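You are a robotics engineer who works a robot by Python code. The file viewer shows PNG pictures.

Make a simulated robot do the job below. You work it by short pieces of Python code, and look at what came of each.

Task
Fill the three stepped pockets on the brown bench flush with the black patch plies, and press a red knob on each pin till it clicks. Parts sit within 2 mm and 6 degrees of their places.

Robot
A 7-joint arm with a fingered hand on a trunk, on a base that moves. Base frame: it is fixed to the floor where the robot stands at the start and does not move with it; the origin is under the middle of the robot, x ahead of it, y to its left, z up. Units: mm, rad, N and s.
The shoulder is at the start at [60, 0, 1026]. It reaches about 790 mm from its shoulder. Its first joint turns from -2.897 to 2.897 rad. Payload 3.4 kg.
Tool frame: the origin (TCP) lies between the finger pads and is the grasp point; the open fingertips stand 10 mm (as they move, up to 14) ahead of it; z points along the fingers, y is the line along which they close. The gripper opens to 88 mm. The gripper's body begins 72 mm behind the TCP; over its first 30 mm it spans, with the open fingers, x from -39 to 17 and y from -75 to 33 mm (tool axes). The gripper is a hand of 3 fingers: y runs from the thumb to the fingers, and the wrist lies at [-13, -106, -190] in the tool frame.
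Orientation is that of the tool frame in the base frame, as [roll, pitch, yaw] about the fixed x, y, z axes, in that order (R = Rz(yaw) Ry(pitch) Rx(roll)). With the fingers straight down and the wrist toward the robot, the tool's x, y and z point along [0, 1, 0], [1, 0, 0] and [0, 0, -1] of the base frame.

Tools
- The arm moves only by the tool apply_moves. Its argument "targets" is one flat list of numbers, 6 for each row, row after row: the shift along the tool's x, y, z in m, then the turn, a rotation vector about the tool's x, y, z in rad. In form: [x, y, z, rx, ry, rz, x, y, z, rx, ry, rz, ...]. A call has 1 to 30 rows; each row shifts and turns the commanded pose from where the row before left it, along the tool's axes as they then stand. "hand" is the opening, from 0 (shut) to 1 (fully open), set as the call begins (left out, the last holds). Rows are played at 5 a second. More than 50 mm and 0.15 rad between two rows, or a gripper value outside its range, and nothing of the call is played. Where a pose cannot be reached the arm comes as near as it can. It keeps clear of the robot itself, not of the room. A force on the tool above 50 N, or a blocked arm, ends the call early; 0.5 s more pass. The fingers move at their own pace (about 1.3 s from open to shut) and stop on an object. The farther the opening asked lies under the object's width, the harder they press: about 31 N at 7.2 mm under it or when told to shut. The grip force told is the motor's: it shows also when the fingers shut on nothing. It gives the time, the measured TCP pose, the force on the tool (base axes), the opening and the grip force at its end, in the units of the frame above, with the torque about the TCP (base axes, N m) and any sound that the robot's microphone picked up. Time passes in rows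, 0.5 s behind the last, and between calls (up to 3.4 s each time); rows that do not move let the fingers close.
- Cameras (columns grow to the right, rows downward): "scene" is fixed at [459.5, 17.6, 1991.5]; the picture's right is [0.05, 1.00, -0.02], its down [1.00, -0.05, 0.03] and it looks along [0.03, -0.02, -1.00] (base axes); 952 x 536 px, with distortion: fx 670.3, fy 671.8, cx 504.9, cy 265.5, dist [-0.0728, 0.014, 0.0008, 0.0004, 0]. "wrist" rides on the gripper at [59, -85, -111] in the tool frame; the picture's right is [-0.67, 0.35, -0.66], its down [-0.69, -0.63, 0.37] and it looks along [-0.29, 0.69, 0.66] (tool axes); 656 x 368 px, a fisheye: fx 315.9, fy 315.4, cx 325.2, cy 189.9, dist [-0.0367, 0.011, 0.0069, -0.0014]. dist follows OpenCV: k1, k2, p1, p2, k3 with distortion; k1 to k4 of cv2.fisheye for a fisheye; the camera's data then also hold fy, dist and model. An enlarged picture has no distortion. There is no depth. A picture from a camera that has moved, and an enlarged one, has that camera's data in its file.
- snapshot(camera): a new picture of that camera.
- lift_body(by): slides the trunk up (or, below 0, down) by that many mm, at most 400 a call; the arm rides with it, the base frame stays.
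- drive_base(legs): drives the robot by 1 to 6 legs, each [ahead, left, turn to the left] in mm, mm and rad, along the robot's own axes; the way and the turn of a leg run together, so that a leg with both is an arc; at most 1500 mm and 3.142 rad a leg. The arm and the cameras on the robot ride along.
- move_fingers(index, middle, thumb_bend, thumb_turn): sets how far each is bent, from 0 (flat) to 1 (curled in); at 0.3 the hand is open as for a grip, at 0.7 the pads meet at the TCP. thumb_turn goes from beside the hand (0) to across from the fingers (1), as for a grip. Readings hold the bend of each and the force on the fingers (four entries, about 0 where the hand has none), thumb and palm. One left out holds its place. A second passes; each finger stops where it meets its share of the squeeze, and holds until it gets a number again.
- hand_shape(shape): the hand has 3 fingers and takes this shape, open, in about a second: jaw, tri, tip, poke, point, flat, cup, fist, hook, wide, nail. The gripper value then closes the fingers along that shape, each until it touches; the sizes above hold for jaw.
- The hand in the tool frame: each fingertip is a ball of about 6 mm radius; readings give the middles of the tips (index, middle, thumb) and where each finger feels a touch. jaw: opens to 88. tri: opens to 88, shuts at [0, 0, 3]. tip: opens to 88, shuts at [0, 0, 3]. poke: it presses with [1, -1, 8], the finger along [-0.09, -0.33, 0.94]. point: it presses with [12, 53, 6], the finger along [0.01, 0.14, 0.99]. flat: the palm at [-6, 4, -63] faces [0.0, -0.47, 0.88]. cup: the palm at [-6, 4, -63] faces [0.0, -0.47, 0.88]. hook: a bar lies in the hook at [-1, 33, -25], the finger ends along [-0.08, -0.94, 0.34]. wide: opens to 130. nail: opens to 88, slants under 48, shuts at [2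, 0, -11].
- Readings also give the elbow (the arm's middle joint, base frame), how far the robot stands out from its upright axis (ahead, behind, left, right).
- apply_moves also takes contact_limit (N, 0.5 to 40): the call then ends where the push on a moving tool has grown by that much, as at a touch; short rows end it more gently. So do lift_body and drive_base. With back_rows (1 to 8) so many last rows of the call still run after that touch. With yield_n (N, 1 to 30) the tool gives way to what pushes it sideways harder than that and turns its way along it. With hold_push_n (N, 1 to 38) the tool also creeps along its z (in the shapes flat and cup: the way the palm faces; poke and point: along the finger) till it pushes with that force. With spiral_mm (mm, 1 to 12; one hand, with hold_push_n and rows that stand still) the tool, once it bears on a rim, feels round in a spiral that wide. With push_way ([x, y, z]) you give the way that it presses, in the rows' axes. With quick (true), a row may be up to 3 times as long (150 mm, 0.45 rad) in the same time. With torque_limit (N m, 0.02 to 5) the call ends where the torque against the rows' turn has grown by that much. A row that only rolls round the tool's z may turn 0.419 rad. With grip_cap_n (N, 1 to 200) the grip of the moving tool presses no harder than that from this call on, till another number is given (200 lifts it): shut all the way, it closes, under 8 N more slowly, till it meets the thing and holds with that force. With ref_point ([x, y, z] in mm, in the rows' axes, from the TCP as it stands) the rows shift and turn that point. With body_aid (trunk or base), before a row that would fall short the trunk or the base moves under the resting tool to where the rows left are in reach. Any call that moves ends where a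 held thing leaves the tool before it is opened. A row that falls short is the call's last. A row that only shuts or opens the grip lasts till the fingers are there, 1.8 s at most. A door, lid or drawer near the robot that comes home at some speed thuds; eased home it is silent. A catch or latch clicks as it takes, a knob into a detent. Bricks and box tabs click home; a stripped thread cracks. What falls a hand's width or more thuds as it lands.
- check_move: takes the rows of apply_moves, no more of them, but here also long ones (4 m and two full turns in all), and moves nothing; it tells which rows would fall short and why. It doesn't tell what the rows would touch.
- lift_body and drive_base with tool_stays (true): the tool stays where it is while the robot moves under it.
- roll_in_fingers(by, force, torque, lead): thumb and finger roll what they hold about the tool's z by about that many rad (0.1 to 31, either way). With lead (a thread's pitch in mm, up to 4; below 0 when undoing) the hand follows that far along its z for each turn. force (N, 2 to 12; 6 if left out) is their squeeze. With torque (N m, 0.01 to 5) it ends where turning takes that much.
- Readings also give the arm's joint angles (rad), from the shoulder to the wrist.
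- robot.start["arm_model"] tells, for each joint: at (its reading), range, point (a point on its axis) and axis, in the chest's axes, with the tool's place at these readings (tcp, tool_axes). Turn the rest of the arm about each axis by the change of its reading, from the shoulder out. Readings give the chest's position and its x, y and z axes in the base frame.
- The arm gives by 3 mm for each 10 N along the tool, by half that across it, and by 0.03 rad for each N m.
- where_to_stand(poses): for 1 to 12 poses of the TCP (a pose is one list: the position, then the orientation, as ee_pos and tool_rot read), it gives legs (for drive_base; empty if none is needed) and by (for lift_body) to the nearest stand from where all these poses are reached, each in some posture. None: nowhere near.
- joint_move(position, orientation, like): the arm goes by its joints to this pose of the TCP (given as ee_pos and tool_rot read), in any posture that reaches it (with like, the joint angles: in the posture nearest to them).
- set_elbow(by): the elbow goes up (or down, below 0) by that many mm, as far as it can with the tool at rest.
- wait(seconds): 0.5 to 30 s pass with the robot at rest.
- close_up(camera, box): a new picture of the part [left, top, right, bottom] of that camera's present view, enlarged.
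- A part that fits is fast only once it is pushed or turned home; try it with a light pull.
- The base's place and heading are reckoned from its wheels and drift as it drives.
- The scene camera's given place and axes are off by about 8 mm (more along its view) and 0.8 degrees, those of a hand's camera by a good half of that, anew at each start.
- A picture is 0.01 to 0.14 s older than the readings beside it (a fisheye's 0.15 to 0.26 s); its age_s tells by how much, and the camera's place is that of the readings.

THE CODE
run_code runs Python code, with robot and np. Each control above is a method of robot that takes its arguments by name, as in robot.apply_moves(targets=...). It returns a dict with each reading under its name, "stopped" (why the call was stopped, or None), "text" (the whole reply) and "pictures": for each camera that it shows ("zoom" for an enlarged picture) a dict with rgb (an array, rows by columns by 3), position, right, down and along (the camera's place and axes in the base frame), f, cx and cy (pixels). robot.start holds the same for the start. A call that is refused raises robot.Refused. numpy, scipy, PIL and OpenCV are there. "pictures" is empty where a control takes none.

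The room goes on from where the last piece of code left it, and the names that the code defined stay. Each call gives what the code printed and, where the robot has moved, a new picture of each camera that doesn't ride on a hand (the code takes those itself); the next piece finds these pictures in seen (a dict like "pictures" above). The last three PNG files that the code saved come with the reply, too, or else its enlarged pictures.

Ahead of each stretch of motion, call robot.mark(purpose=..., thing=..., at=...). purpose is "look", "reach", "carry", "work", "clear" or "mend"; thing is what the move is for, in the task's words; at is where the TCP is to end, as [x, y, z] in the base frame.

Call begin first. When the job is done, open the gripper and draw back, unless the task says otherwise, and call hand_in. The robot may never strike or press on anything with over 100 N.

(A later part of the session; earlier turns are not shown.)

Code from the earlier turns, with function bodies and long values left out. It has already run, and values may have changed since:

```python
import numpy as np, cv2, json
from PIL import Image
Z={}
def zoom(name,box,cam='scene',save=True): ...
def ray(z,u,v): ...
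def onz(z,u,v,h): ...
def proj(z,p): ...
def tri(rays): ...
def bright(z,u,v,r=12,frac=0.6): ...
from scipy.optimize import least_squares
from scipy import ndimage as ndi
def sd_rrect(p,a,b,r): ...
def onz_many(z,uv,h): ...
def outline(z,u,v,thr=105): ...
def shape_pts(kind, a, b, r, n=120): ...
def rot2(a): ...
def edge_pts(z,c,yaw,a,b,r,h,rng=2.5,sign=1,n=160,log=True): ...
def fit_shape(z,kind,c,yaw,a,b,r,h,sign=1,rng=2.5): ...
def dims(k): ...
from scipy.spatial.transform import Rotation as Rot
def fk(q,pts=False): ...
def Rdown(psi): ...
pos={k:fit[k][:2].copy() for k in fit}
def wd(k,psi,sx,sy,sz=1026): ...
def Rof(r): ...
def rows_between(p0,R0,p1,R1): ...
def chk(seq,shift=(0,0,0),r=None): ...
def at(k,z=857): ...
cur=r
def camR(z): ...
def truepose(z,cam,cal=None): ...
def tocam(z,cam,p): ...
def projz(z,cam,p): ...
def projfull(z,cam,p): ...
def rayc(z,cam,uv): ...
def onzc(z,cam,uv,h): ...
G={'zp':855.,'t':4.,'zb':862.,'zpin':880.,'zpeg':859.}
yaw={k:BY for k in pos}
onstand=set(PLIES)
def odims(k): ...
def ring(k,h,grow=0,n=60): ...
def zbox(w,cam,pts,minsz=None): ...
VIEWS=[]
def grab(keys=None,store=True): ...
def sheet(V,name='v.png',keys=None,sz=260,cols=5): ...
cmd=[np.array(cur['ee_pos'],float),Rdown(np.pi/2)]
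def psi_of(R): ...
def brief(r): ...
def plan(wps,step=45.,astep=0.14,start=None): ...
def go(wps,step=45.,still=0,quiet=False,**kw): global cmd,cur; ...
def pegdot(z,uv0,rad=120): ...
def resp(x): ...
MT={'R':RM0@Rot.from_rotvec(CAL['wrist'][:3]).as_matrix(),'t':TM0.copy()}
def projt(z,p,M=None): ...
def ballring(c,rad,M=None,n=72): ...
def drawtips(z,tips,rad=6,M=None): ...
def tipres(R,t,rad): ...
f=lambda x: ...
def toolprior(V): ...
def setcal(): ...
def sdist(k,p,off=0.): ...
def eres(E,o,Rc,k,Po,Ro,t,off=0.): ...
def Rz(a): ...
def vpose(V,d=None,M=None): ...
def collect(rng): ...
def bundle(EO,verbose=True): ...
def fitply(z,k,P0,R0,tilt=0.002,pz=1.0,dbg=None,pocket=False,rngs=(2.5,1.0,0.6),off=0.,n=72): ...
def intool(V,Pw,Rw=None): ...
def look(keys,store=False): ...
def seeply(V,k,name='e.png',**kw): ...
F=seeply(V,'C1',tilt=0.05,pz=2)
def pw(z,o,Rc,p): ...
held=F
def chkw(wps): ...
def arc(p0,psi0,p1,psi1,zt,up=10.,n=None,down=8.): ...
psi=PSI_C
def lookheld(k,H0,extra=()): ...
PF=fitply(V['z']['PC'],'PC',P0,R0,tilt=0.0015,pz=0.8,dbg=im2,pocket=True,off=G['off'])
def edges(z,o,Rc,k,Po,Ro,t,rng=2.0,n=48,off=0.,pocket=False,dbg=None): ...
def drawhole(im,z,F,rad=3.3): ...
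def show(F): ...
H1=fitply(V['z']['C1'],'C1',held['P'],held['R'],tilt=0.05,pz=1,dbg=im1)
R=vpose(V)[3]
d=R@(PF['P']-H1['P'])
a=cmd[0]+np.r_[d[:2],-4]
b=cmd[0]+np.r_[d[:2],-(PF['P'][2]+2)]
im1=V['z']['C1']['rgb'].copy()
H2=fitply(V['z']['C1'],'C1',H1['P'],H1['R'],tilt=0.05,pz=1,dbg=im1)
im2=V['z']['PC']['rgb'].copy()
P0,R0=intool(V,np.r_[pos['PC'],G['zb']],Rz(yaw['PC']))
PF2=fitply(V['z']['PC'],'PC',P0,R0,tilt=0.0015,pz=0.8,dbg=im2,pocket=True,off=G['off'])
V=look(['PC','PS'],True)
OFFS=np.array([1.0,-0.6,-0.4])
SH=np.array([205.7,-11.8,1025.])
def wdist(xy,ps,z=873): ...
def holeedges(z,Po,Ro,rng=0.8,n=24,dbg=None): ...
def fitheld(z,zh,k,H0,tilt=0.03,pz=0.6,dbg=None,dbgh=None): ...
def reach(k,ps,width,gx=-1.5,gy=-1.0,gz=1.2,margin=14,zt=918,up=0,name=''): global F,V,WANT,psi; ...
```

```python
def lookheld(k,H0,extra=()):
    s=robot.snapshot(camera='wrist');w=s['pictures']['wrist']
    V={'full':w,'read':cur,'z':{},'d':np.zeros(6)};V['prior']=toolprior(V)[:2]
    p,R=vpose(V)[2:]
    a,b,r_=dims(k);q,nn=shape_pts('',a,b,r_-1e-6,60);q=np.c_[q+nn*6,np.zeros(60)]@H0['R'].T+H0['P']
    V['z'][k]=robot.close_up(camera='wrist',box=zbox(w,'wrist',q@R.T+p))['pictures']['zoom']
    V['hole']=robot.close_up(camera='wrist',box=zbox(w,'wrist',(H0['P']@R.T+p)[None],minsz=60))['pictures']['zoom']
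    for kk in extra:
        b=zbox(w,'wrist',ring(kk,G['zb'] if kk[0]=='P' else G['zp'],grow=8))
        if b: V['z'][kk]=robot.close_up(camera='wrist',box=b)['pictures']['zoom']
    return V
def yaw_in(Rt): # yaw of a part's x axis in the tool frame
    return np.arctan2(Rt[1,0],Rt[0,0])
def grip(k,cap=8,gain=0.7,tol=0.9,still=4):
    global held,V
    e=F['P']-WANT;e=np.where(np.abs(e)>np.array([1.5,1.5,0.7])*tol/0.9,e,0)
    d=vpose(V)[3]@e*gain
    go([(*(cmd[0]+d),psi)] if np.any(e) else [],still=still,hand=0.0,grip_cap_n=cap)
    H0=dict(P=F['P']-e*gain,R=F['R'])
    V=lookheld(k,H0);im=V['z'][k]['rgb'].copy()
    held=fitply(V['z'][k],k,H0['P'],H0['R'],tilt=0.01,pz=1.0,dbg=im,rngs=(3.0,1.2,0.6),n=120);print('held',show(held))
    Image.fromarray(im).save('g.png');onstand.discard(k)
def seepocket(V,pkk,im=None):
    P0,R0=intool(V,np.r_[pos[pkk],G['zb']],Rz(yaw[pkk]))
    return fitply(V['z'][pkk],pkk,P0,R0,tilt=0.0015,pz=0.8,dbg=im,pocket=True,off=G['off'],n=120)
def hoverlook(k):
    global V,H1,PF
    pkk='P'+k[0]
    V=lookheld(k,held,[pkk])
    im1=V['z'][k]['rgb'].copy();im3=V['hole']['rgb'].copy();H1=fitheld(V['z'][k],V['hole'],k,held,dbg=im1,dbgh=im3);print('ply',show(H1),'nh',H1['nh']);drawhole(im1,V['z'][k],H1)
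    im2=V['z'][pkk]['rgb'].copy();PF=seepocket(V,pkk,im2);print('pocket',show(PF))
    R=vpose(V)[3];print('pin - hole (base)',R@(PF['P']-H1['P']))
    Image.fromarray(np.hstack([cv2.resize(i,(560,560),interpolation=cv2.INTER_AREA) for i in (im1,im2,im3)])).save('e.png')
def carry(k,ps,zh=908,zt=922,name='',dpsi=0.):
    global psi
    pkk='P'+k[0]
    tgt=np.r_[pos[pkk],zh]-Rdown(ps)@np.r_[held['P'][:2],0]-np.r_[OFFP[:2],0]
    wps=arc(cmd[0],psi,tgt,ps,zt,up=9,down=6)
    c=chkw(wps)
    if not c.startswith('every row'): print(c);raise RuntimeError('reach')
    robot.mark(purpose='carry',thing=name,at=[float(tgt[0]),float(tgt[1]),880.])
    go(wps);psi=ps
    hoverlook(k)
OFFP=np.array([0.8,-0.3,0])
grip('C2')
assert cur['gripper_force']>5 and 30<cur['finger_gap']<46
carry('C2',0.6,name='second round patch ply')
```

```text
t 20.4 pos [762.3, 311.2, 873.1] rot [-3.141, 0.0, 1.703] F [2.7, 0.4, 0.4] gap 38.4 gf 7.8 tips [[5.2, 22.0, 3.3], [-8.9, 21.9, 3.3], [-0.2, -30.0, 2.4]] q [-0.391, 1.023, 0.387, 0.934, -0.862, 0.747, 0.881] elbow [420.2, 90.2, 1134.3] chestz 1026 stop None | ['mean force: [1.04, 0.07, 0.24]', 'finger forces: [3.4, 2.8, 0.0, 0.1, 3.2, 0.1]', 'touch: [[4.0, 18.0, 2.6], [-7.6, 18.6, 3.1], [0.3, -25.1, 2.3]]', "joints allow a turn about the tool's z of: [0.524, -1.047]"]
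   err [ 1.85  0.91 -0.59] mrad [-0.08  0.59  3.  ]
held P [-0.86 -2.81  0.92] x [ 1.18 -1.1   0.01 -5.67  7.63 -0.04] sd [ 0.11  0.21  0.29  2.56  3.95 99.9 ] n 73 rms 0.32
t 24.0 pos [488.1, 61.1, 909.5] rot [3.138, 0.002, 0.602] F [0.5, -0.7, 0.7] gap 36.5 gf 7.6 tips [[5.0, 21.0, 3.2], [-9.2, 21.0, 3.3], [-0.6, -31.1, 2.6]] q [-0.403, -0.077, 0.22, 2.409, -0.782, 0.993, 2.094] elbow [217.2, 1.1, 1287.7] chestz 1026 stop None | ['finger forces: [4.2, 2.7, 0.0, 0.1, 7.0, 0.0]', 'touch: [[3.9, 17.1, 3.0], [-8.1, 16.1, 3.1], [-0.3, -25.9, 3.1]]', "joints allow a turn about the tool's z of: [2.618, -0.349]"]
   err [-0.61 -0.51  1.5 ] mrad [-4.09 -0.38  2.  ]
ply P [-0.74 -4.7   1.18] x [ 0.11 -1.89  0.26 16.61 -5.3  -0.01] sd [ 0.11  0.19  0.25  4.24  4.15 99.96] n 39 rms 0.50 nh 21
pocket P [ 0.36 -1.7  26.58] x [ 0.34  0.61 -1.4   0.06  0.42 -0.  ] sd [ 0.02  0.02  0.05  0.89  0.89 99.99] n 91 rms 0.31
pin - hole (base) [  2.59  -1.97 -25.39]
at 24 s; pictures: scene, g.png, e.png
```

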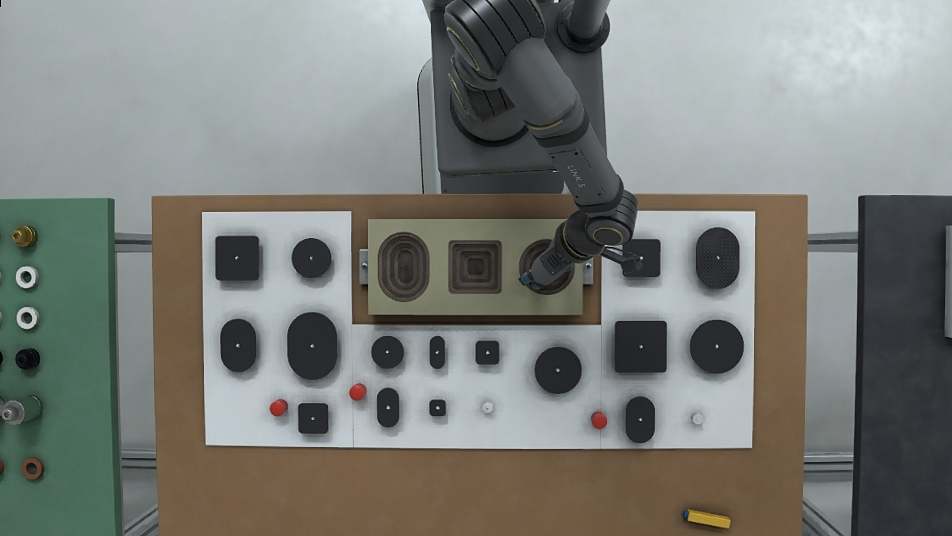

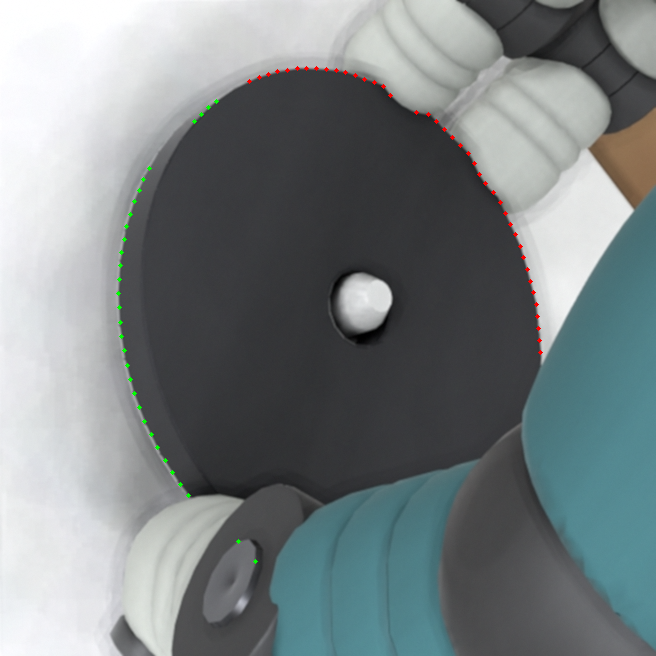

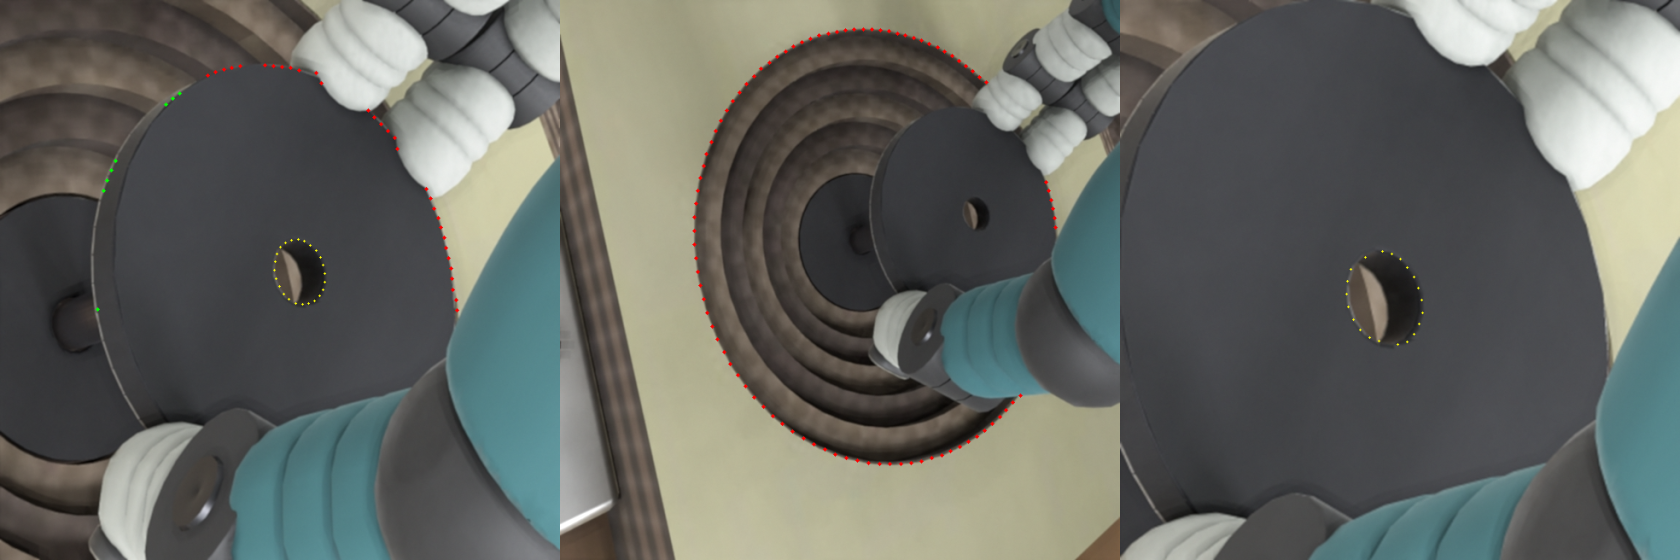

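```python
def floor_h(kind,p,filled):
    """height (from the block top) under points p of the pocket's frame"""
    h=np.zeros(len(p))
    for i in range(6,0,-1):
        a,b,r=dims(kind+str(i));ins=sd_rrect(p,a,b,r)<0.5
        h[ins]=-4*(7-max(i,filled+1))
    return h
def release_plan(k,width,extra=1.2):
    yc=H1['P'][1];g=width+2*(abs(yc)+extra)
    pkk='P'+k[0];Rp=PF['R'];need=-99
    gx,gy=np.meshgrid(np.linspace(-7,7,29),np.linspace(-7,7,29));D=np.c_[gx.ravel(),gy.ravel()];dd=np.linalg.norm(D,axis=1)
    for c,rad,t in (((5,g/2+5.85),5.85,0),((-9,g/2+5.85),5.85,1),((0,-g/2-7),7.,2)):
        m=dd<rad;q=np.c_[np.array(c)-H1['P'][:2]+D[m],np.zeros(m.sum())]@Rp
        need=max(need,(floor_h(k[0],q[:,:2],int(k[1])-1)+np.sqrt(rad**2-dd[m]**2)).max()+cur['fingertips'][t][2])
    return g,need   # opening, least height of the TCP over the block top
def lower(k,width,dpsi=0.,spare=0.2):
    global psi,V,H2,PF2,GAP
    R=vpose(V)[3];d=R@(PF['P']-H1['P'])
    GAP,need=release_plan(k,width);print('gap',GAP,'tcp over block',need)
    ps=psi+dpsi
    # turn about the hole
    sh=-(Rdown(ps)-Rdown(psi))@np.r_[H1['P'][:2],0]
    a=cmd[0]+np.r_[d[:2],-2]+sh;b=cmd[0]+np.r_[d[:2],-(PF['P'][2]-need-spare)]+sh
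    r=go([(*a,ps,5),(*b,ps,5)],contact_limit=5);psi=ps
    pkk='P'+k[0]
    V=lookheld(k,H1,[pkk]);im2=V['z'][pkk]['rgb'].copy();PF2=seepocket(V,pkk,im2);print('pocket',show(PF2))
    Image.fromarray(np.hstack([V['hole']['rgb'],im2])).save('d.png')
    return r
def seated(k,V,name='s.png'):
    pkk='P'+k[0];z=V['z'][pkk];im=z['rgb'].copy();PFs=seepocket(V,pkk)
    i=int(k[1]);P0=PFs['P']+PFs['R']@np.array([0,0,-4.*(6-i)])
    a,b,r_=dims(k);q,nn=shape_pts('',a,b,r_-1e-6,40)
    im=cv2.resize(np.clip(im*1.25,0,255).astype(np.uint8),None,fx=1.6,fy=1.6,interpolation=cv2.INTER_CUBIC)
    for u,v in (projt(z,np.c_[q,np.zeros(len(q))]@PFs['R'].T+P0)+0.5)*1.6-0.5: cv2.circle(im,(int(round(u)),int(round(v))),1,(255,0,0),-1)
    Image.fromarray(im).save(name)
def letgo(k,name='',zc=914,still=2):
    global V
    robot.mark(purpose='clear',thing=name,at=[float(cmd[0][0]),float(cmd[0][1]),float(zc)])
    go([],still=still,hand=min(1,GAP/(130 if cur['shape']=='wide' else 88)))
    go([(*(cmd[0]+[0,0,8]),psi),(*cmd[0][:2],zc,psi)])
    V=look(['P'+k[0]],False);seated(k,V)
r=lower('C2',44)
assert r['stopped'] is None and np.linalg.norm(r['force'])<4
letgo('C2','second round patch ply')
```

```text
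gap 55.80867099129534 tcp over block 4.9764865894318815
t 25.5 pos [491.6, 59.4, 886.4] rot [3.138, 0.002, 0.602] F [-1.3, 0.7, 0.6] gap 36.5 gf 7.6 tips [[4.9, 20.3, 3.7], [-9.1, 21.7, 3.3], [-1.5, -30.4, 3.4]] q [-0.394, -0.005, 0.218, 2.424, -0.843, 0.937, 2.173] elbow [236.7, 6.2, 1286.2] chestz 1026 stop None | ['finger forces: [3.7, 2.3, 0.1, 0.1, 7.5, 0.0]', 'touch: [[4.2, 17.5, 2.7], [-7.8, 15.3, 3.6], [-0.6, -26.6, 3.8]]', "joints allow a turn about the tool's z of: [2.793, -0.349]"]
   err [ 0.3  -0.24 -0.2 ] mrad [-4.09 -0.38  2.  ]
pocket P [-1.31 -5.07  6.57] x [0.35 0.52 1.14 0.8  0.48 0.11] sd [ 0.02  0.02  0.04  0.91  0.79 99.97] n 83 rms 0.31
t 27.0 pos [490.7, 60.4, 887.4] rot [3.138, 0.002, 0.602] F [-0.8, 0.9, -0.2] gap 55.6 gf 0.1 tips [[5.4, 32.5, 3.1], [-9.1, 34.3, 2.5], [0.1, -35.8, 1.3]] q [-0.396, -0.003, 0.218, 2.423, -0.845, 0.937, 2.175] elbow [233.3, 6.3, 1287.1] chestz 1026 stop None | ['mean force: [-0.75, 0.54, 0.31]', 'finger forces: [1.4, 0.0, 0.0, 0.0, 0.1, 0.0]', 'touch: [[8.3, 35.6, 9.5], -, -]', "joints allow a turn about the tool's z of: [2.793, -0.349]"]
   err [-0.6   0.76  0.8 ] mrad [-4.09 -0.38  2.  ]
t 27.9 pos [492.7, 60.5, 912.3] rot [3.138, 0.002, 0.602] F [0.1, 0.2, 0.7] gap 56.3 gf 0.1 tips [[4.9, 33.8, 2.8], [-9.1, 34.3, 2.5], [0.1, -35.8, 1.3]] q [-0.394, -0.079, 0.215, 2.395, -0.778, 0.995, 2.072] elbow [214.7, -0.1, 1287.9] chestz 1026 stop None | ['finger forces: [0.0, 0.1, 0.0, 0.0, 0.0, 0.1]', "joints allow a turn about the tool's z of: [2.618, -0.349]"]
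   err [ 1.4   0.86 -1.7 ] mrad [-4.09 -0.38  2.  ]
at 28 s; pictures: scene, d.png, s.png
```

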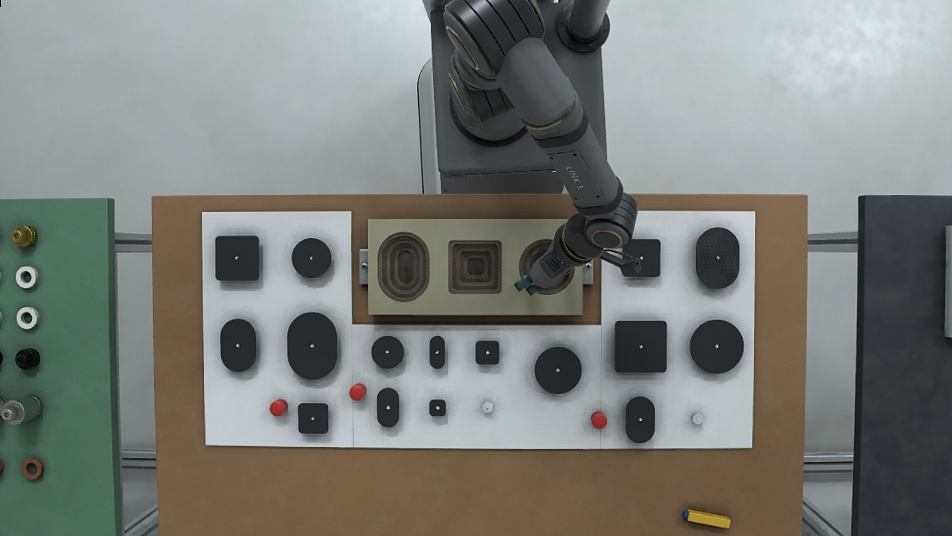

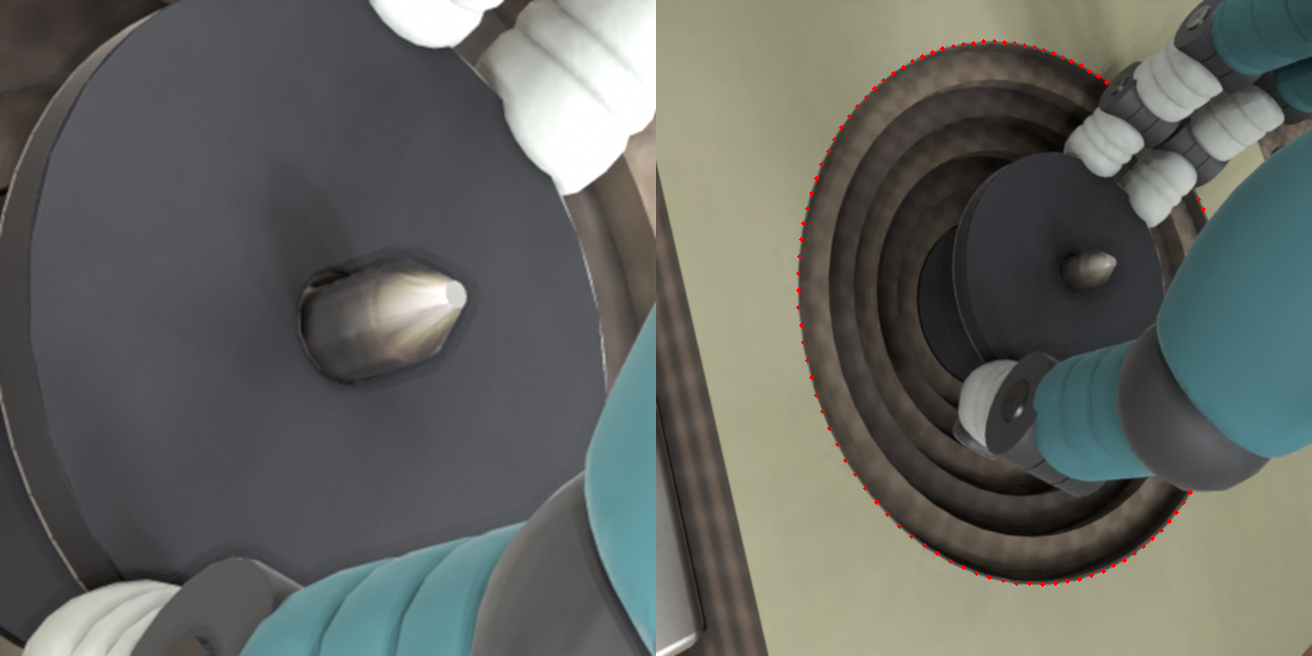

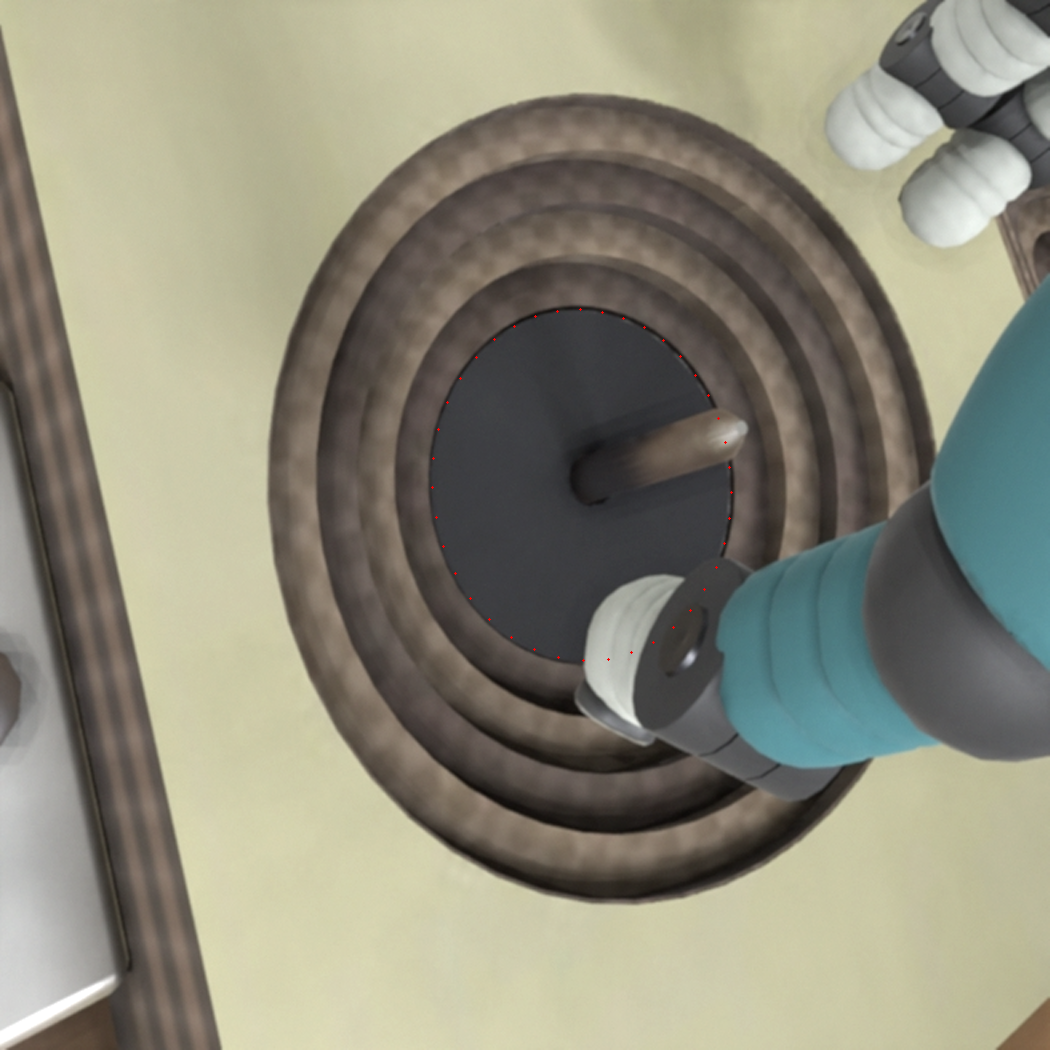

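```python
def redmask(z):
    rgb=z['rgb'].astype(float);return (rgb[...,0]-np.maximum(rgb[...,1],rgb[...,2]))
def redrays(z,uv0,thr=45):
    m=redmask(z);lab,n=ndi.label(m>thr)
    if n==0: return None
    cs=np.array(ndi.center_of_mass(m>thr,lab,range(1,n+1)))[:,::-1];sz=ndi.sum(m>thr,lab,range(1,n+1))
    i=np.argmin(np.linalg.norm(cs-uv0,axis=1)+1e4*(sz<300))+1
    mm=ndi.binary_fill_holes(lab==i);lv=0.5*np.percentile(m[mm],30)
    big=cv2.resize(np.where(ndi.binary_dilation(mm,iterations=4),m,0),None,fx=3,fy=3,interpolation=cv2.INTER_LINEAR)
    c=max(cv2.findContours(ndi.binary_fill_holes(big>lv).astype(np.uint8),cv2.RETR_EXTERNAL,cv2.CHAIN_APPROX_NONE)[0],key=len)[:,0,:].astype(float)
    c=((c+0.5)/3-0.5);c=c[::max(1,len(c)//80)]
    Hh,Ww=m.shape;c=c[(c.min(1)>2)&(c[:,0]<Ww-3)&(c[:,1]<Hh-3)]
    d=np.c_[(c[:,0]-z['cx'])/z['f'],(c[:,1]-z['cy'])/z['f'],np.ones(len(c))];return d/np.linalg.norm(d,axis=1)[:,None]
def cylres(d,o,c,z0,z1,rad):
    # least distance of each ray from the axis between the two heights, minus the radius
    a=o[:2]+d[:,:2]*((z0-o[2])/d[:,2])[:,None]-c;b=o[:2]+d[:,:2]*((z1-o[2])/d[:,2])[:,None]-c
    t=np.clip(-(a*(b-a)).sum(1)/((b-a)**2).sum(1),0,1);return np.linalg.norm(a+t[:,None]*(b-a),axis=1)-rad
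for k in('K1','K2','K3'): pos[k]=onzc(Z['z'+k],'scene',(478,268),868)[0,:2]
KO=[]
for k in('K1','K2','K3'):
    o,Rc=truepose(Z['z'+k],'scene');KO.append((k,o,redrays(Z['z'+k],(478,268))@Rc.T))
for k,kk in(('K2','O2'),('K3','C5'),('K1','S3')):
    z=VIEWS[0]['z'][kk];o,Rc=vpose(VIEWS[0])[:2];KO.append((k,o,redrays(z,pw(z,o,Rc,np.r_[pos[k],865])[0])@Rc.T))
KS=['K1','K2','K3']
f=lambda x:np.concatenate([cylres(d,o,x[3+2*KS.index(k):5+2*KS.index(k)],x[0],x[1],x[2]) for k,o,d in KO])
s=least_squares(f,np.r_[852,880,13,pos['K1'],pos['K2'],pos['K3']],loss='soft_l1',f_scale=0.2);print(s.x,np.std(s.fun))
for i,k in enumerate(KS): pos[k]=s.x[3+2*i:5+2*i].copy()
G['k0'],G['k1'],G['kr']=s.x[:3]
def clearance(k,ps,g,back=22):
    xs,ys=np.meshgrid(np.linspace(-17,13,7),np.r_[np.linspace(g/2,g/2+back,5),-np.linspace(g/2,g/2+back,5)])
    q=(np.c_[xs.ravel()+1.5,ys.ravel(),0*xs.ravel()]@Rdown(ps).T)[:,:2]+pos[k];out={}
    for o in list(onstand)+[x for x in KS if x not in knobdone]:
        if o==k: continue
        out[o]=(np.linalg.norm(q-pos[o],axis=1)-13).min() if o[0]=='K' else sd_rrect((q-pos[o])@rot2(yaw[o]),*dims(o)).min()
    if k[0]!='P': out['block']=sd_rrect((q-pos['PS'])@rot2(yaw['PS']),81,182,1).min()
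    m=min(out,key=out.get);return m,round(out[m],1)
knobdone=set()
for k,w in(('C3',56),('C4',68),('C5',80),('C6',92)):
    print(k,[(round(p,1),clearance(k,p,w+14),int(wdist(pos[k],p))) for p in (0.3,0.6,0.9,1.2,1.5,1.8)])
```

```text
[ 853.92  873.65   12.6   706.27 -411.33  684.71 -271.01  753.4   140.14] 0.5861455844119238
C3 [(0.3, ('O1', np.float64(13.5)), 385), (0.6, ('K2', np.float64(15.7)), 364), (0.9, ('block', np.float64(8.6)), 355), (1.2, ('O2', np.float64(2.7)), 357), (1.5, ('O2', np.float64(4.1)), 371), (1.8, ('O2', np.float64(2.0)), 395)]
C4 [(0.3, ('S5', np.float64(27.7)), 305), (0.6, ('S5', np.float64(32.7)), 302), (0.9, ('O6', np.float64(36.4)), 312), (1.2, ('O6', np.float64(28.0)), 332), (1.5, ('O6', np.float64(29.2)), 359), (1.8, ('O6', np.float64(27.4)), 390)]
C5 [(0.3, ('S6', np.float64(26.4)), 454), (0.6, ('S6', np.float64(32.6)), 422), (0.9, ('block', np.float64(29.1)), 394), (1.2, ('block', np.float64(23.9)), 373), (1.5, ('block', np.float64(25.0)), 361), (1.8, ('block', np.float64(24.0)), 362)]
C6 [(0.3, ('S6', np.float64(10.2)), 599), (0.6, ('S6', np.float64(17.0)), 568), (0.9, ('S6', np.float64(32.8)), 536), (1.2, ('O5', np.float64(22.7)), 506), (1.5, ('O5', np.float64(23.2)), 480), (1.8, ('O5', np.float64(22.5)), 462)]
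at 28 s; pictures: none, as the robot has not moved
```

```python
def offs(k,ps): return np.array([1.1,-0.2,-0.3-max(0,wdist(pos[k],ps)-350)/200])
def fetch(k,ps,width,pp,name,**kw):
    global OFFS
    OFFS=offs(k,ps)
    reach(k,ps,width,name=name,**kw)
    assert np.abs(F['P']-WANT).max()<4 and F['n']>25
    grip(k)
    assert cur['gripper_force']>5 and width-13<cur['finger_gap']<width+3
    carry(k,pp,name=name)
fetch('C3',0.6,56,0.6,'third round patch ply')
```

```text
t 30.5 pos [621.5, -214.9, 872.8] rot [3.138, -0.001, 0.599] F [-0.5, -0.5, -0.4] gap 69.8 gf 0.0 tips [[5.7, 41.0, 2.7], [-8.9, 41.1, 2.7], [-0.1, -42.6, 2.6]] q [0.094, 0.363, -0.272, 2.007, -0.857, 0.368, 1.393] elbow [327.0, -31.6, 1255.6] chestz 1026 stop None | ['finger forces: [0.0, 0.0, 0.1, 0.1, 0.0, 0.0]', "joints allow a turn about the tool's z of: [2.443, -3.142]"]
   err [ 2.81 -0.74 -0.19] mrad [-2.4  -2.85 -1.  ]
C3 in tool [-2.25 -2.    2.73] shift [ 0.37 -0.02  1.03  1.64 -0.55 -0.  ] sd [ 0.06  0.12  0.18  1.77  1.68 99.98] n 44 rms 0.29
to correct [-0.75 -1.    1.53]
t 32.1 pos [619.2, -213.4, 872.5] rot [3.138, -0.001, 0.599] F [-1.1, 0.4, -0.1] gap 51.9 gf 8.2 tips [[5.5, 31.1, 4.1], [-9.8, 32.2, 4.3], [-0.2, -32.2, 2.8]] q [0.091, 0.365, -0.276, 2.011, -0.862, 0.365, 1.4] elbow [327.0, -31.6, 1255.6] chestz 1026 stop None | ['mean force: [-0.07, 0.41, 0.0]', 'finger forces: [3.7, 2.3, 0.1, 0.0, 7.0, 0.0]', 'touch: [[3.1, 26.7, 4.0], [-9.2, 27.6, 4.3], [0.1, -27.5, 3.3]]', "joints allow a turn about the tool's z of: [2.443, -3.142]"]
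   err [0.51 0.76 0.58] mrad [-2.4  -2.85 -1.  ]
held P [-2.38 -0.34 -0.15] x [-0.13  1.66 -1.81  4.45 -0.28 -0.11] sd [ 0.13  0.29  0.4   4.06  3.04 99.98] n 64 rms 0.25
t 34.7 pos [490.6, 66.4, 908.4] rot [3.137, -0.001, 0.599] F [-0.4, 0.5, -0.3] gap 49.8 gf 8.1 tips [[5.5, 30.2, 2.8], [-9.0, 30.8, 2.7], [-0.2, -32.2, 2.8]] q [-0.414, -0.059, 0.215, 2.396, -0.789, 0.991, 2.108] elbow [217.6, 3.2, 1289.1] chestz 1026 stop None | ['finger forces: [4.4, 2.9, 0.0, 0.1, 7.5, 0.0]', 'touch: [[4.9, 27.1, 3.7], [-8.6, 26.6, 3.2], [-0.1, -27.4, 3.5]]', "joints allow a turn about the tool's z of: [2.618, -0.349]"]
   err [2.03 1.9  0.4 ] mrad [-3.23 -3.42 -1.  ]
ply P [-2.1  -0.58 -0.31] x [  0.27  -0.24  -0.16   7.33 -21.53  -0.03] sd [ 0.12  0.21  0.26  2.87  4.06 99.93] n 29 rms 0.46 nh 21
pocket P [-4.6  -0.48 25.42] x [ 0.24  0.22 -1.02  0.4   1.18  0.04] sd [ 0.02  0.03  0.05  1.12  0.9  99.96] n 82 rms 0.22
pin - hole (base) [ -1.92  -1.54 -25.74]
at 35 s; pictures: scene, g.png, e.png
```

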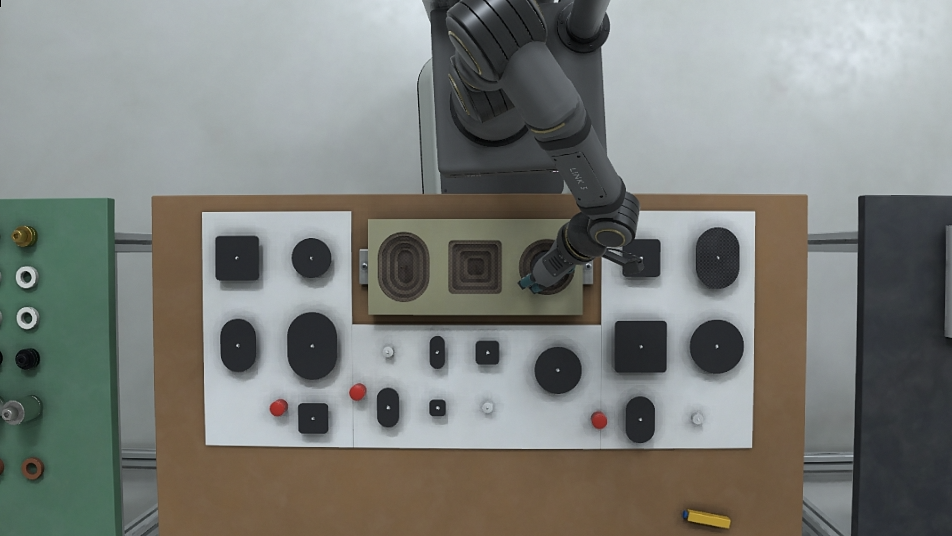

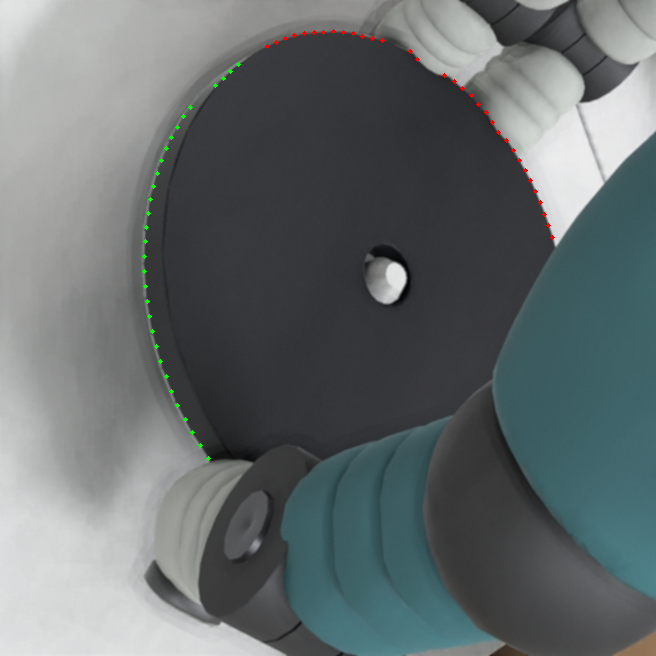

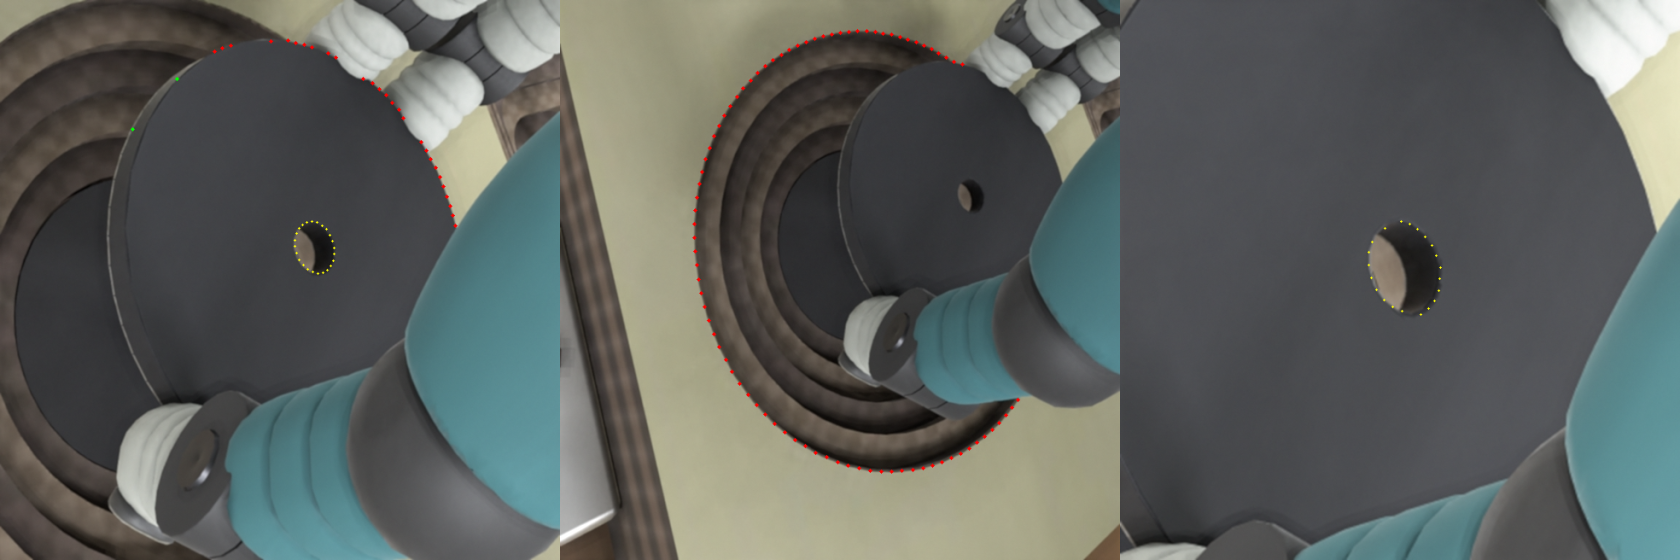

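```python
ERRS=[]
def armerr(V,PFx,pkk):
    R=vpose(V)[3];return np.r_[pos[pkk],G['zb']]-R@PFx['P']-cmd[0]
def lower(k,width,dpsi=0.,spare=0.8,relax=0.5,extra=1.2):
    global psi,V,H2,PF2,GAP
    pkk='P'+k[0]
    R=vpose(V)[3];d=R@(PF['P']-H1['P']);e0=armerr(V,PF,pkk)
    d=d+relax*(e0-OFFP)
    GAP,need=release_plan(k,width,extra);print('gap %.1f tcp over block %.1f'%(GAP,need))
    ps=psi+dpsi
    sh=-(Rdown(ps)-Rdown(psi))@np.r_[H1['P'][:2],0]
    a=cmd[0]+np.r_[d[:2],-2]+sh;b=np.r_[a[:2],G['zb']+need+spare-0.4]
    r=go([(*a,ps,5),(*b,ps,5)],contact_limit=5);psi=ps
    V=lookheld(k,H1,[pkk]);im2=V['z'][pkk]['rgb'].copy();PF2=seepocket(V,pkk,im2);print('pocket',show(PF2))
    ERRS.append((k,e0,armerr(V,PF2,pkk)));print('arm err',*ERRS[-1])
    Image.fromarray(np.hstack([V['hole']['rgb'],im2])).save('d.png')
    return r
OFFP=np.array([0.6,-0.2,0.3])
def put(k,width,name,**kw):
    r=lower(k,width,**kw)
    assert r['stopped'] is None and np.linalg.norm(r['force'])<4.5
    assert np.linalg.norm((PF2['P']-H1['P'])[:2])<2.2
    letgo(k,name)
put('C3',56,'third round patch ply')
```

```text
gap 59.6 tcp over block 4.2
t 36.4 pos [489.0, 65.1, 885.7] rot [3.137, -0.001, 0.599] F [1.3, -1.1, 1.3] gap 50.2 gf 7.7 tips [[4.9, 30.5, 2.3], [-9.0, 30.8, 2.7], [-0.2, -32.2, 2.8]] q [-0.414, 0.0, 0.222, 2.426, -0.843, 0.942, 2.197] elbow [235.6, 8.8, 1288.6] chestz 1026 stop None | ['finger forces: [5.4, 3.4, 0.0, 0.0, 6.6, 0.1]', 'touch: [[4.5, 26.8, 3.5], [-7.5, 28.8, 3.5], [-0.3, -28.3, 3.5]]', "joints allow a turn about the tool's z of: [2.793, -0.349]"]
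   err [ 1.33  1.59 -0.11] mrad [-3.23 -3.42 -1.  ]
pocket P [-2.2   0.02  3.89] x [ 0.05  0.19 -0.31  0.77  0.6  -0.04] sd [ 0.02  0.02  0.04  0.81  0.83 99.97] n 81 rms 0.29
arm err C3 [ 2.63  0.9  -1.32] [ 1.34  0.9  -0.67]
t 38.0 pos [489.0, 65.0, 885.7] rot [3.137, -0.001, 0.599] F [1.8, -2.3, -0.2] gap 61.0 gf 0.0 tips [[4.3, 36.6, 2.8], [-9.0, 36.1, 2.5], [0.2, -35.6, 3.1]] q [-0.414, 0.0, 0.222, 2.426, -0.841, 0.942, 2.197] elbow [235.6, 8.8, 1288.6] chestz 1026 stop None | ['mean force: [0.89, -1.19, 0.36]', 'finger forces: [0.0, 0.0, 0.1, 0.1, 2.4, 0.0]', 'touch: [-, -, [2.5, -39.2, 8.0]]', "joints allow a turn about the tool's z of: [2.793, -0.349]"]
   err [ 1.33  1.49 -0.11] mrad [-3.23 -3.42 -1.  ]
t 39.0 pos [487.5, 64.3, 913.5] rot [3.138, -0.001, 0.599] F [-0.4, 0.7, -0.7] gap 60.2 gf 0.0 tips [[4.3, 36.6, 2.8], [-9.0, 36.1, 2.5], [-0.4, -37.1, 2.0]] q [-0.412, -0.093, 0.218, 2.405, -0.768, 1.005, 2.084] elbow [213.8, -2.9, 1289.5] chestz 1026 stop None | ['finger forces: [0.0, 0.1, 0.1, 0.1, 0.1, 0.1]', "joints allow a turn about the tool's z of: [2.618, -0.349]"]
   err [-0.17  0.79 -0.5 ] mrad [-2.4  -2.85 -1.  ]
at 39 s; pictures: scene, d.png, s.png
```

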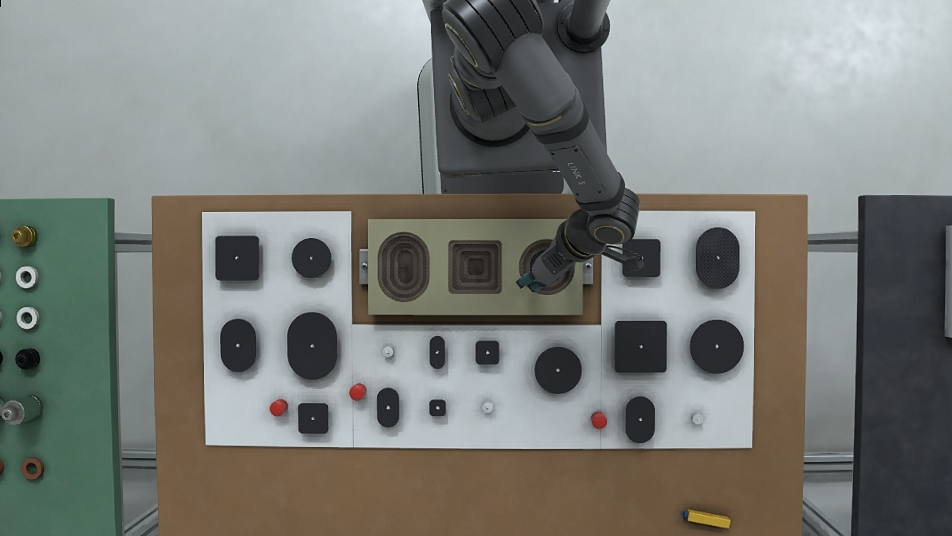

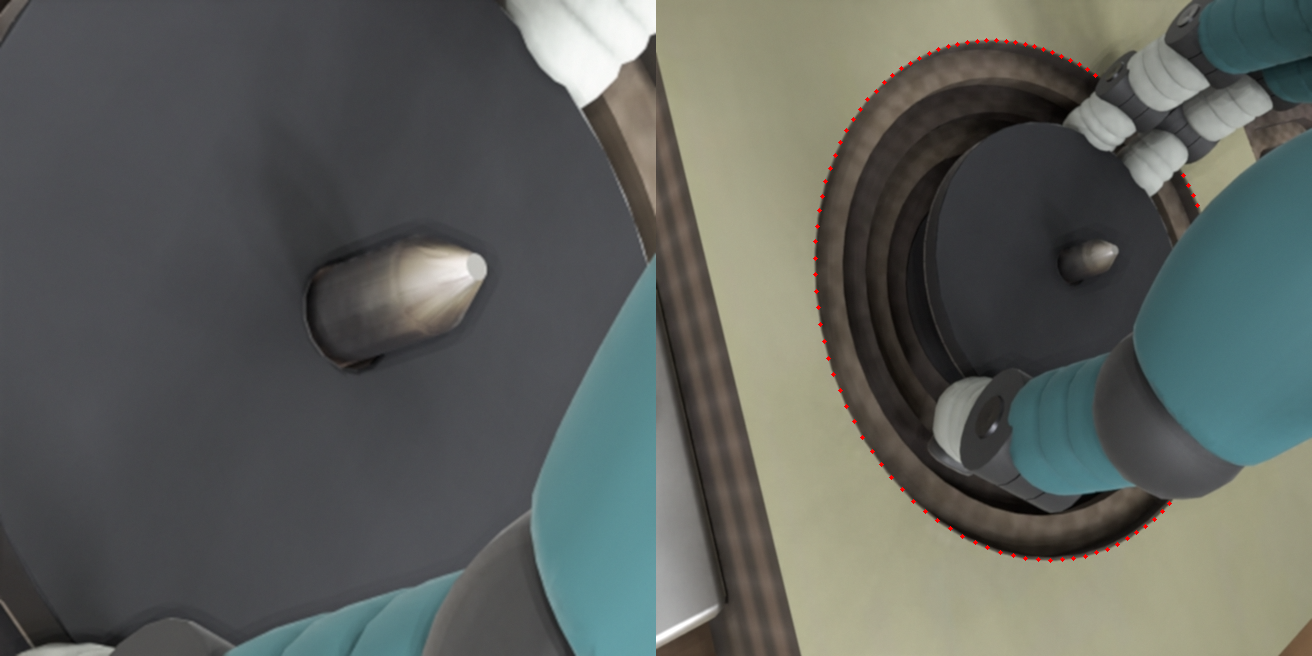

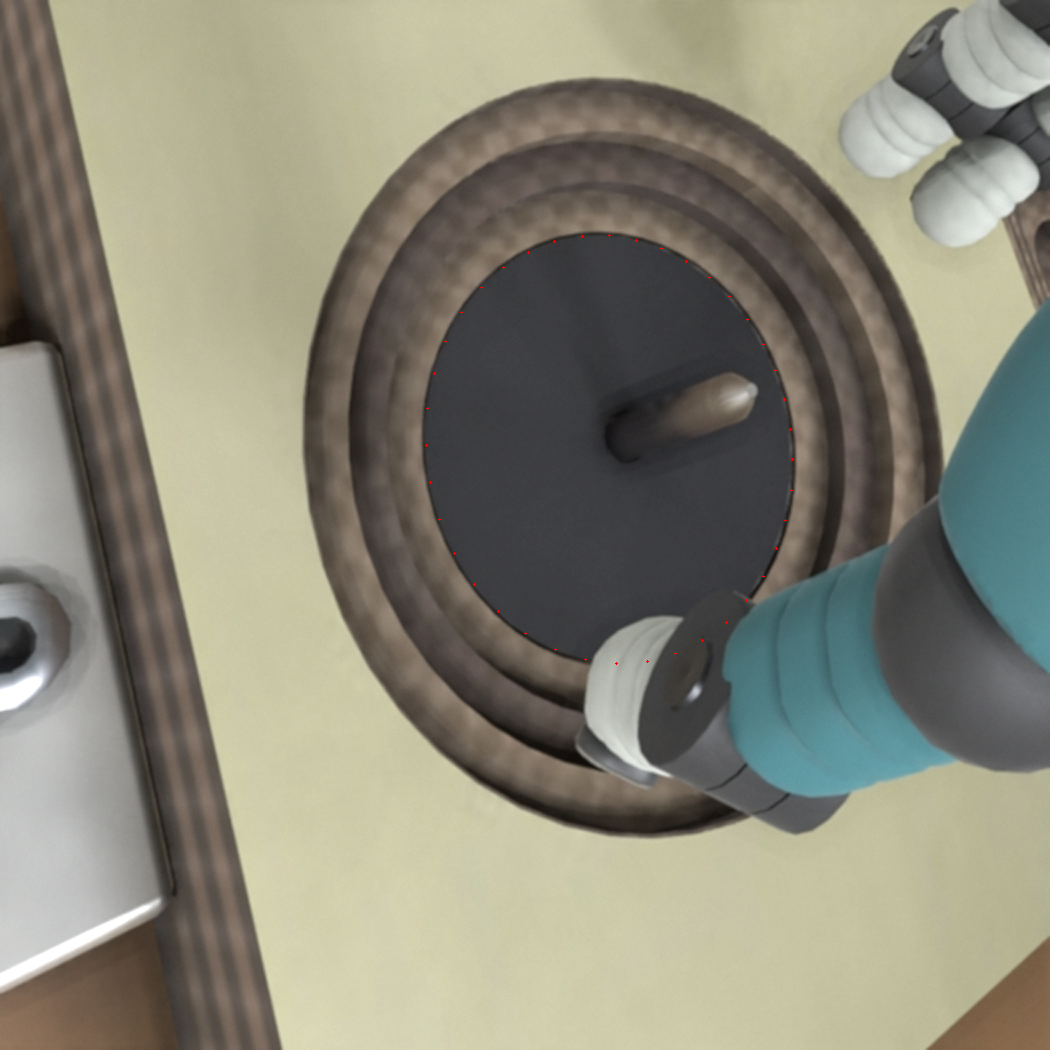

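```python
def arc(p0,psi0,p1,psi1,zt,up=10.,n=None,down=8.):
    p0=np.array(p0,float);p1=np.array(p1,float)
    a=p0+[0,0,up];b=p1+[0,0,down]
    u=np.linspace(0,1,400);e=u*u*(3-2*u);ps=psi0+(psi1-psi0)*e
    L=np.linalg.norm(b[:2]-a[:2]);s=e*L
    zt=max(zt,a[2],b[2]);rr=min(45.,L/2)
    z=zt-(zt-a[2])*np.clip(1-np.sqrt(s/rr),0,1)**1.5-(zt-b[2])*np.clip(1-np.sqrt((L-s)/rr),0,1)**1.5
    wo=np.array([Rdown(p)@np.array([-13,-106,-190]) for p in ps])-SH
    for bul in np.arange(0,200,5.):
        xy=a[:2]+np.outer(e,b[:2]-a[:2])+np.outer(4*e*(1-e)*bul,[1,0])
        dd=np.linalg.norm(np.c_[xy,z]+wo,axis=1)
        if dd.min()>min(252,dd[0]-2,dd[-1]-2): break
    Pn=np.c_[xy,z];ds=np.maximum(np.linalg.norm(np.diff(Pn,axis=0),axis=1)/48,np.abs(np.diff(ps))/0.138)
    S=np.r_[0,np.cumsum(ds)];T_=S[-1]
    dist=np.minimum(S,T_-S);S2=np.r_[0,np.cumsum(ds/np.clip(0.35+0.8*dist[1:],0,1))]
    n=int(np.ceil(S2[-1]));t=np.linspace(0,S2[-1],n+1)[1:]
    W_=[(*a,psi0)] if up>0 else []
    W_+=[(*[np.interp(x,S2,Pn[:,i]) for i in range(3)],np.interp(x,S2,ps),49.5) for x in t]
    if down>0: W_.append((*p1,psi1))
    return W_
fetch('C4',0.6,68,0.6,'fourth round patch ply',gz=1.0)
```

```text
t 42.1 pos [453.6, -336.3, 872.9] rot [3.137, -0.001, 0.599] F [0.2, 0.2, 0.0] gap 80.7 gf 0.1 tips [[5.4, 46.5, 2.8], [-9.2, 47.0, 3.0], [-1.0, -47.2, 1.7]] q [0.658, 0.166, -0.295, 2.283, 0.469, 0.058, -0.421] elbow [259.1, -67.1, 1278.5] chestz 1026 stop None | ['finger forces: [0.0, 0.0, 0.0, 0.0, 0.1, 0.1]', "joints allow a turn about the tool's z of: [0.0, 0.0]"]
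   err [ 1.61 -0.56  0.18] mrad [-3.23 -3.42 -1.  ]
C4 in tool [-1.13 -1.05  0.53] shift [ 0.25  0.99 -0.67  1.98 -1.2   0.02] sd [ 0.05  0.13  0.18  1.71  1.69 99.97] n 41 rms 0.36
to correct [ 0.37 -0.05 -0.47]
t 44.1 pos [453.7, -336.0, 872.9] rot [3.138, -0.001, 0.599] F [-0.1, 0.9, -0.3] gap 60.5 gf 8.1 tips [[5.1, 37.6, 4.3], [-9.1, 37.5, 3.1], [0.4, -37.9, 2.3]] q [0.658, 0.166, -0.295, 2.285, 0.468, 0.058, -0.421] elbow [259.1, -67.1, 1278.5] chestz 1026 stop None | ['mean force: [-0.47, 0.62, -0.1]', 'finger forces: [4.5, 3.2, 0.0, 0.0, 9.0, 0.0]', 'touch: [[4.3, 32.7, 3.3], [-9.3, 33.4, 2.8], [-0.6, -34.2, 2.5]]', "joints allow a turn about the tool's z of: [0.0, 0.0]"]
   err [ 1.71 -0.26  0.18] mrad [-2.4  -2.85 -1.  ]
held P [-1.58 -0.66 -0.26] x [-0.45  0.39 -0.79 17.53  6.49  0.15] sd [ 0.09  0.24  0.34  3.28  2.76 99.58] n 62 rms 0.31
t 47.3 pos [487.7, 64.1, 908.3] rot [3.137, -0.001, 0.599] F [-0.5, -1.3, -0.2] gap 60.1 gf 7.7 tips [[4.9, 37.1, 3.6], [-7.7, 37.0, 3.4], [-0.7, -38.6, 1.9]] q [-0.525, -0.07, 0.106, 2.409, -0.792, 0.997, 2.115] elbow [218.2, 0.4, 1286.5] chestz 1026 stop None | ['finger forces: [5.1, 3.8, 0.0, 0.0, 8.5, 0.0]', 'touch: [[3.8, 32.9, 2.4], [-8.1, 34.3, 2.4], [-1.1, -34.5, 2.5]]', "joints allow a turn about the tool's z of: [2.618, -0.349]"]
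   err [-0.6   0.41  0.3 ] mrad [-3.23 -3.42 -1.  ]
ply P [-1.47 -0.46  0.09] x [  0.11   0.2    0.34   7.99 -30.05   0.06] sd [ 0.11  0.19  0.23  2.78  3.72 99.87] n 30 rms 0.64 nh 22
pocket P [-1.7   0.11 25.42] x [-0.67  0.34 -1.15 -0.32  0.51 -0.03] sd [ 0.02  0.03  0.08  1.28  1.17 99.99] n 68 rms 0.27
pin - hole (base) [  0.2   -0.66 -25.33]
at 47 s; pictures: scene, g.png, e.png
```

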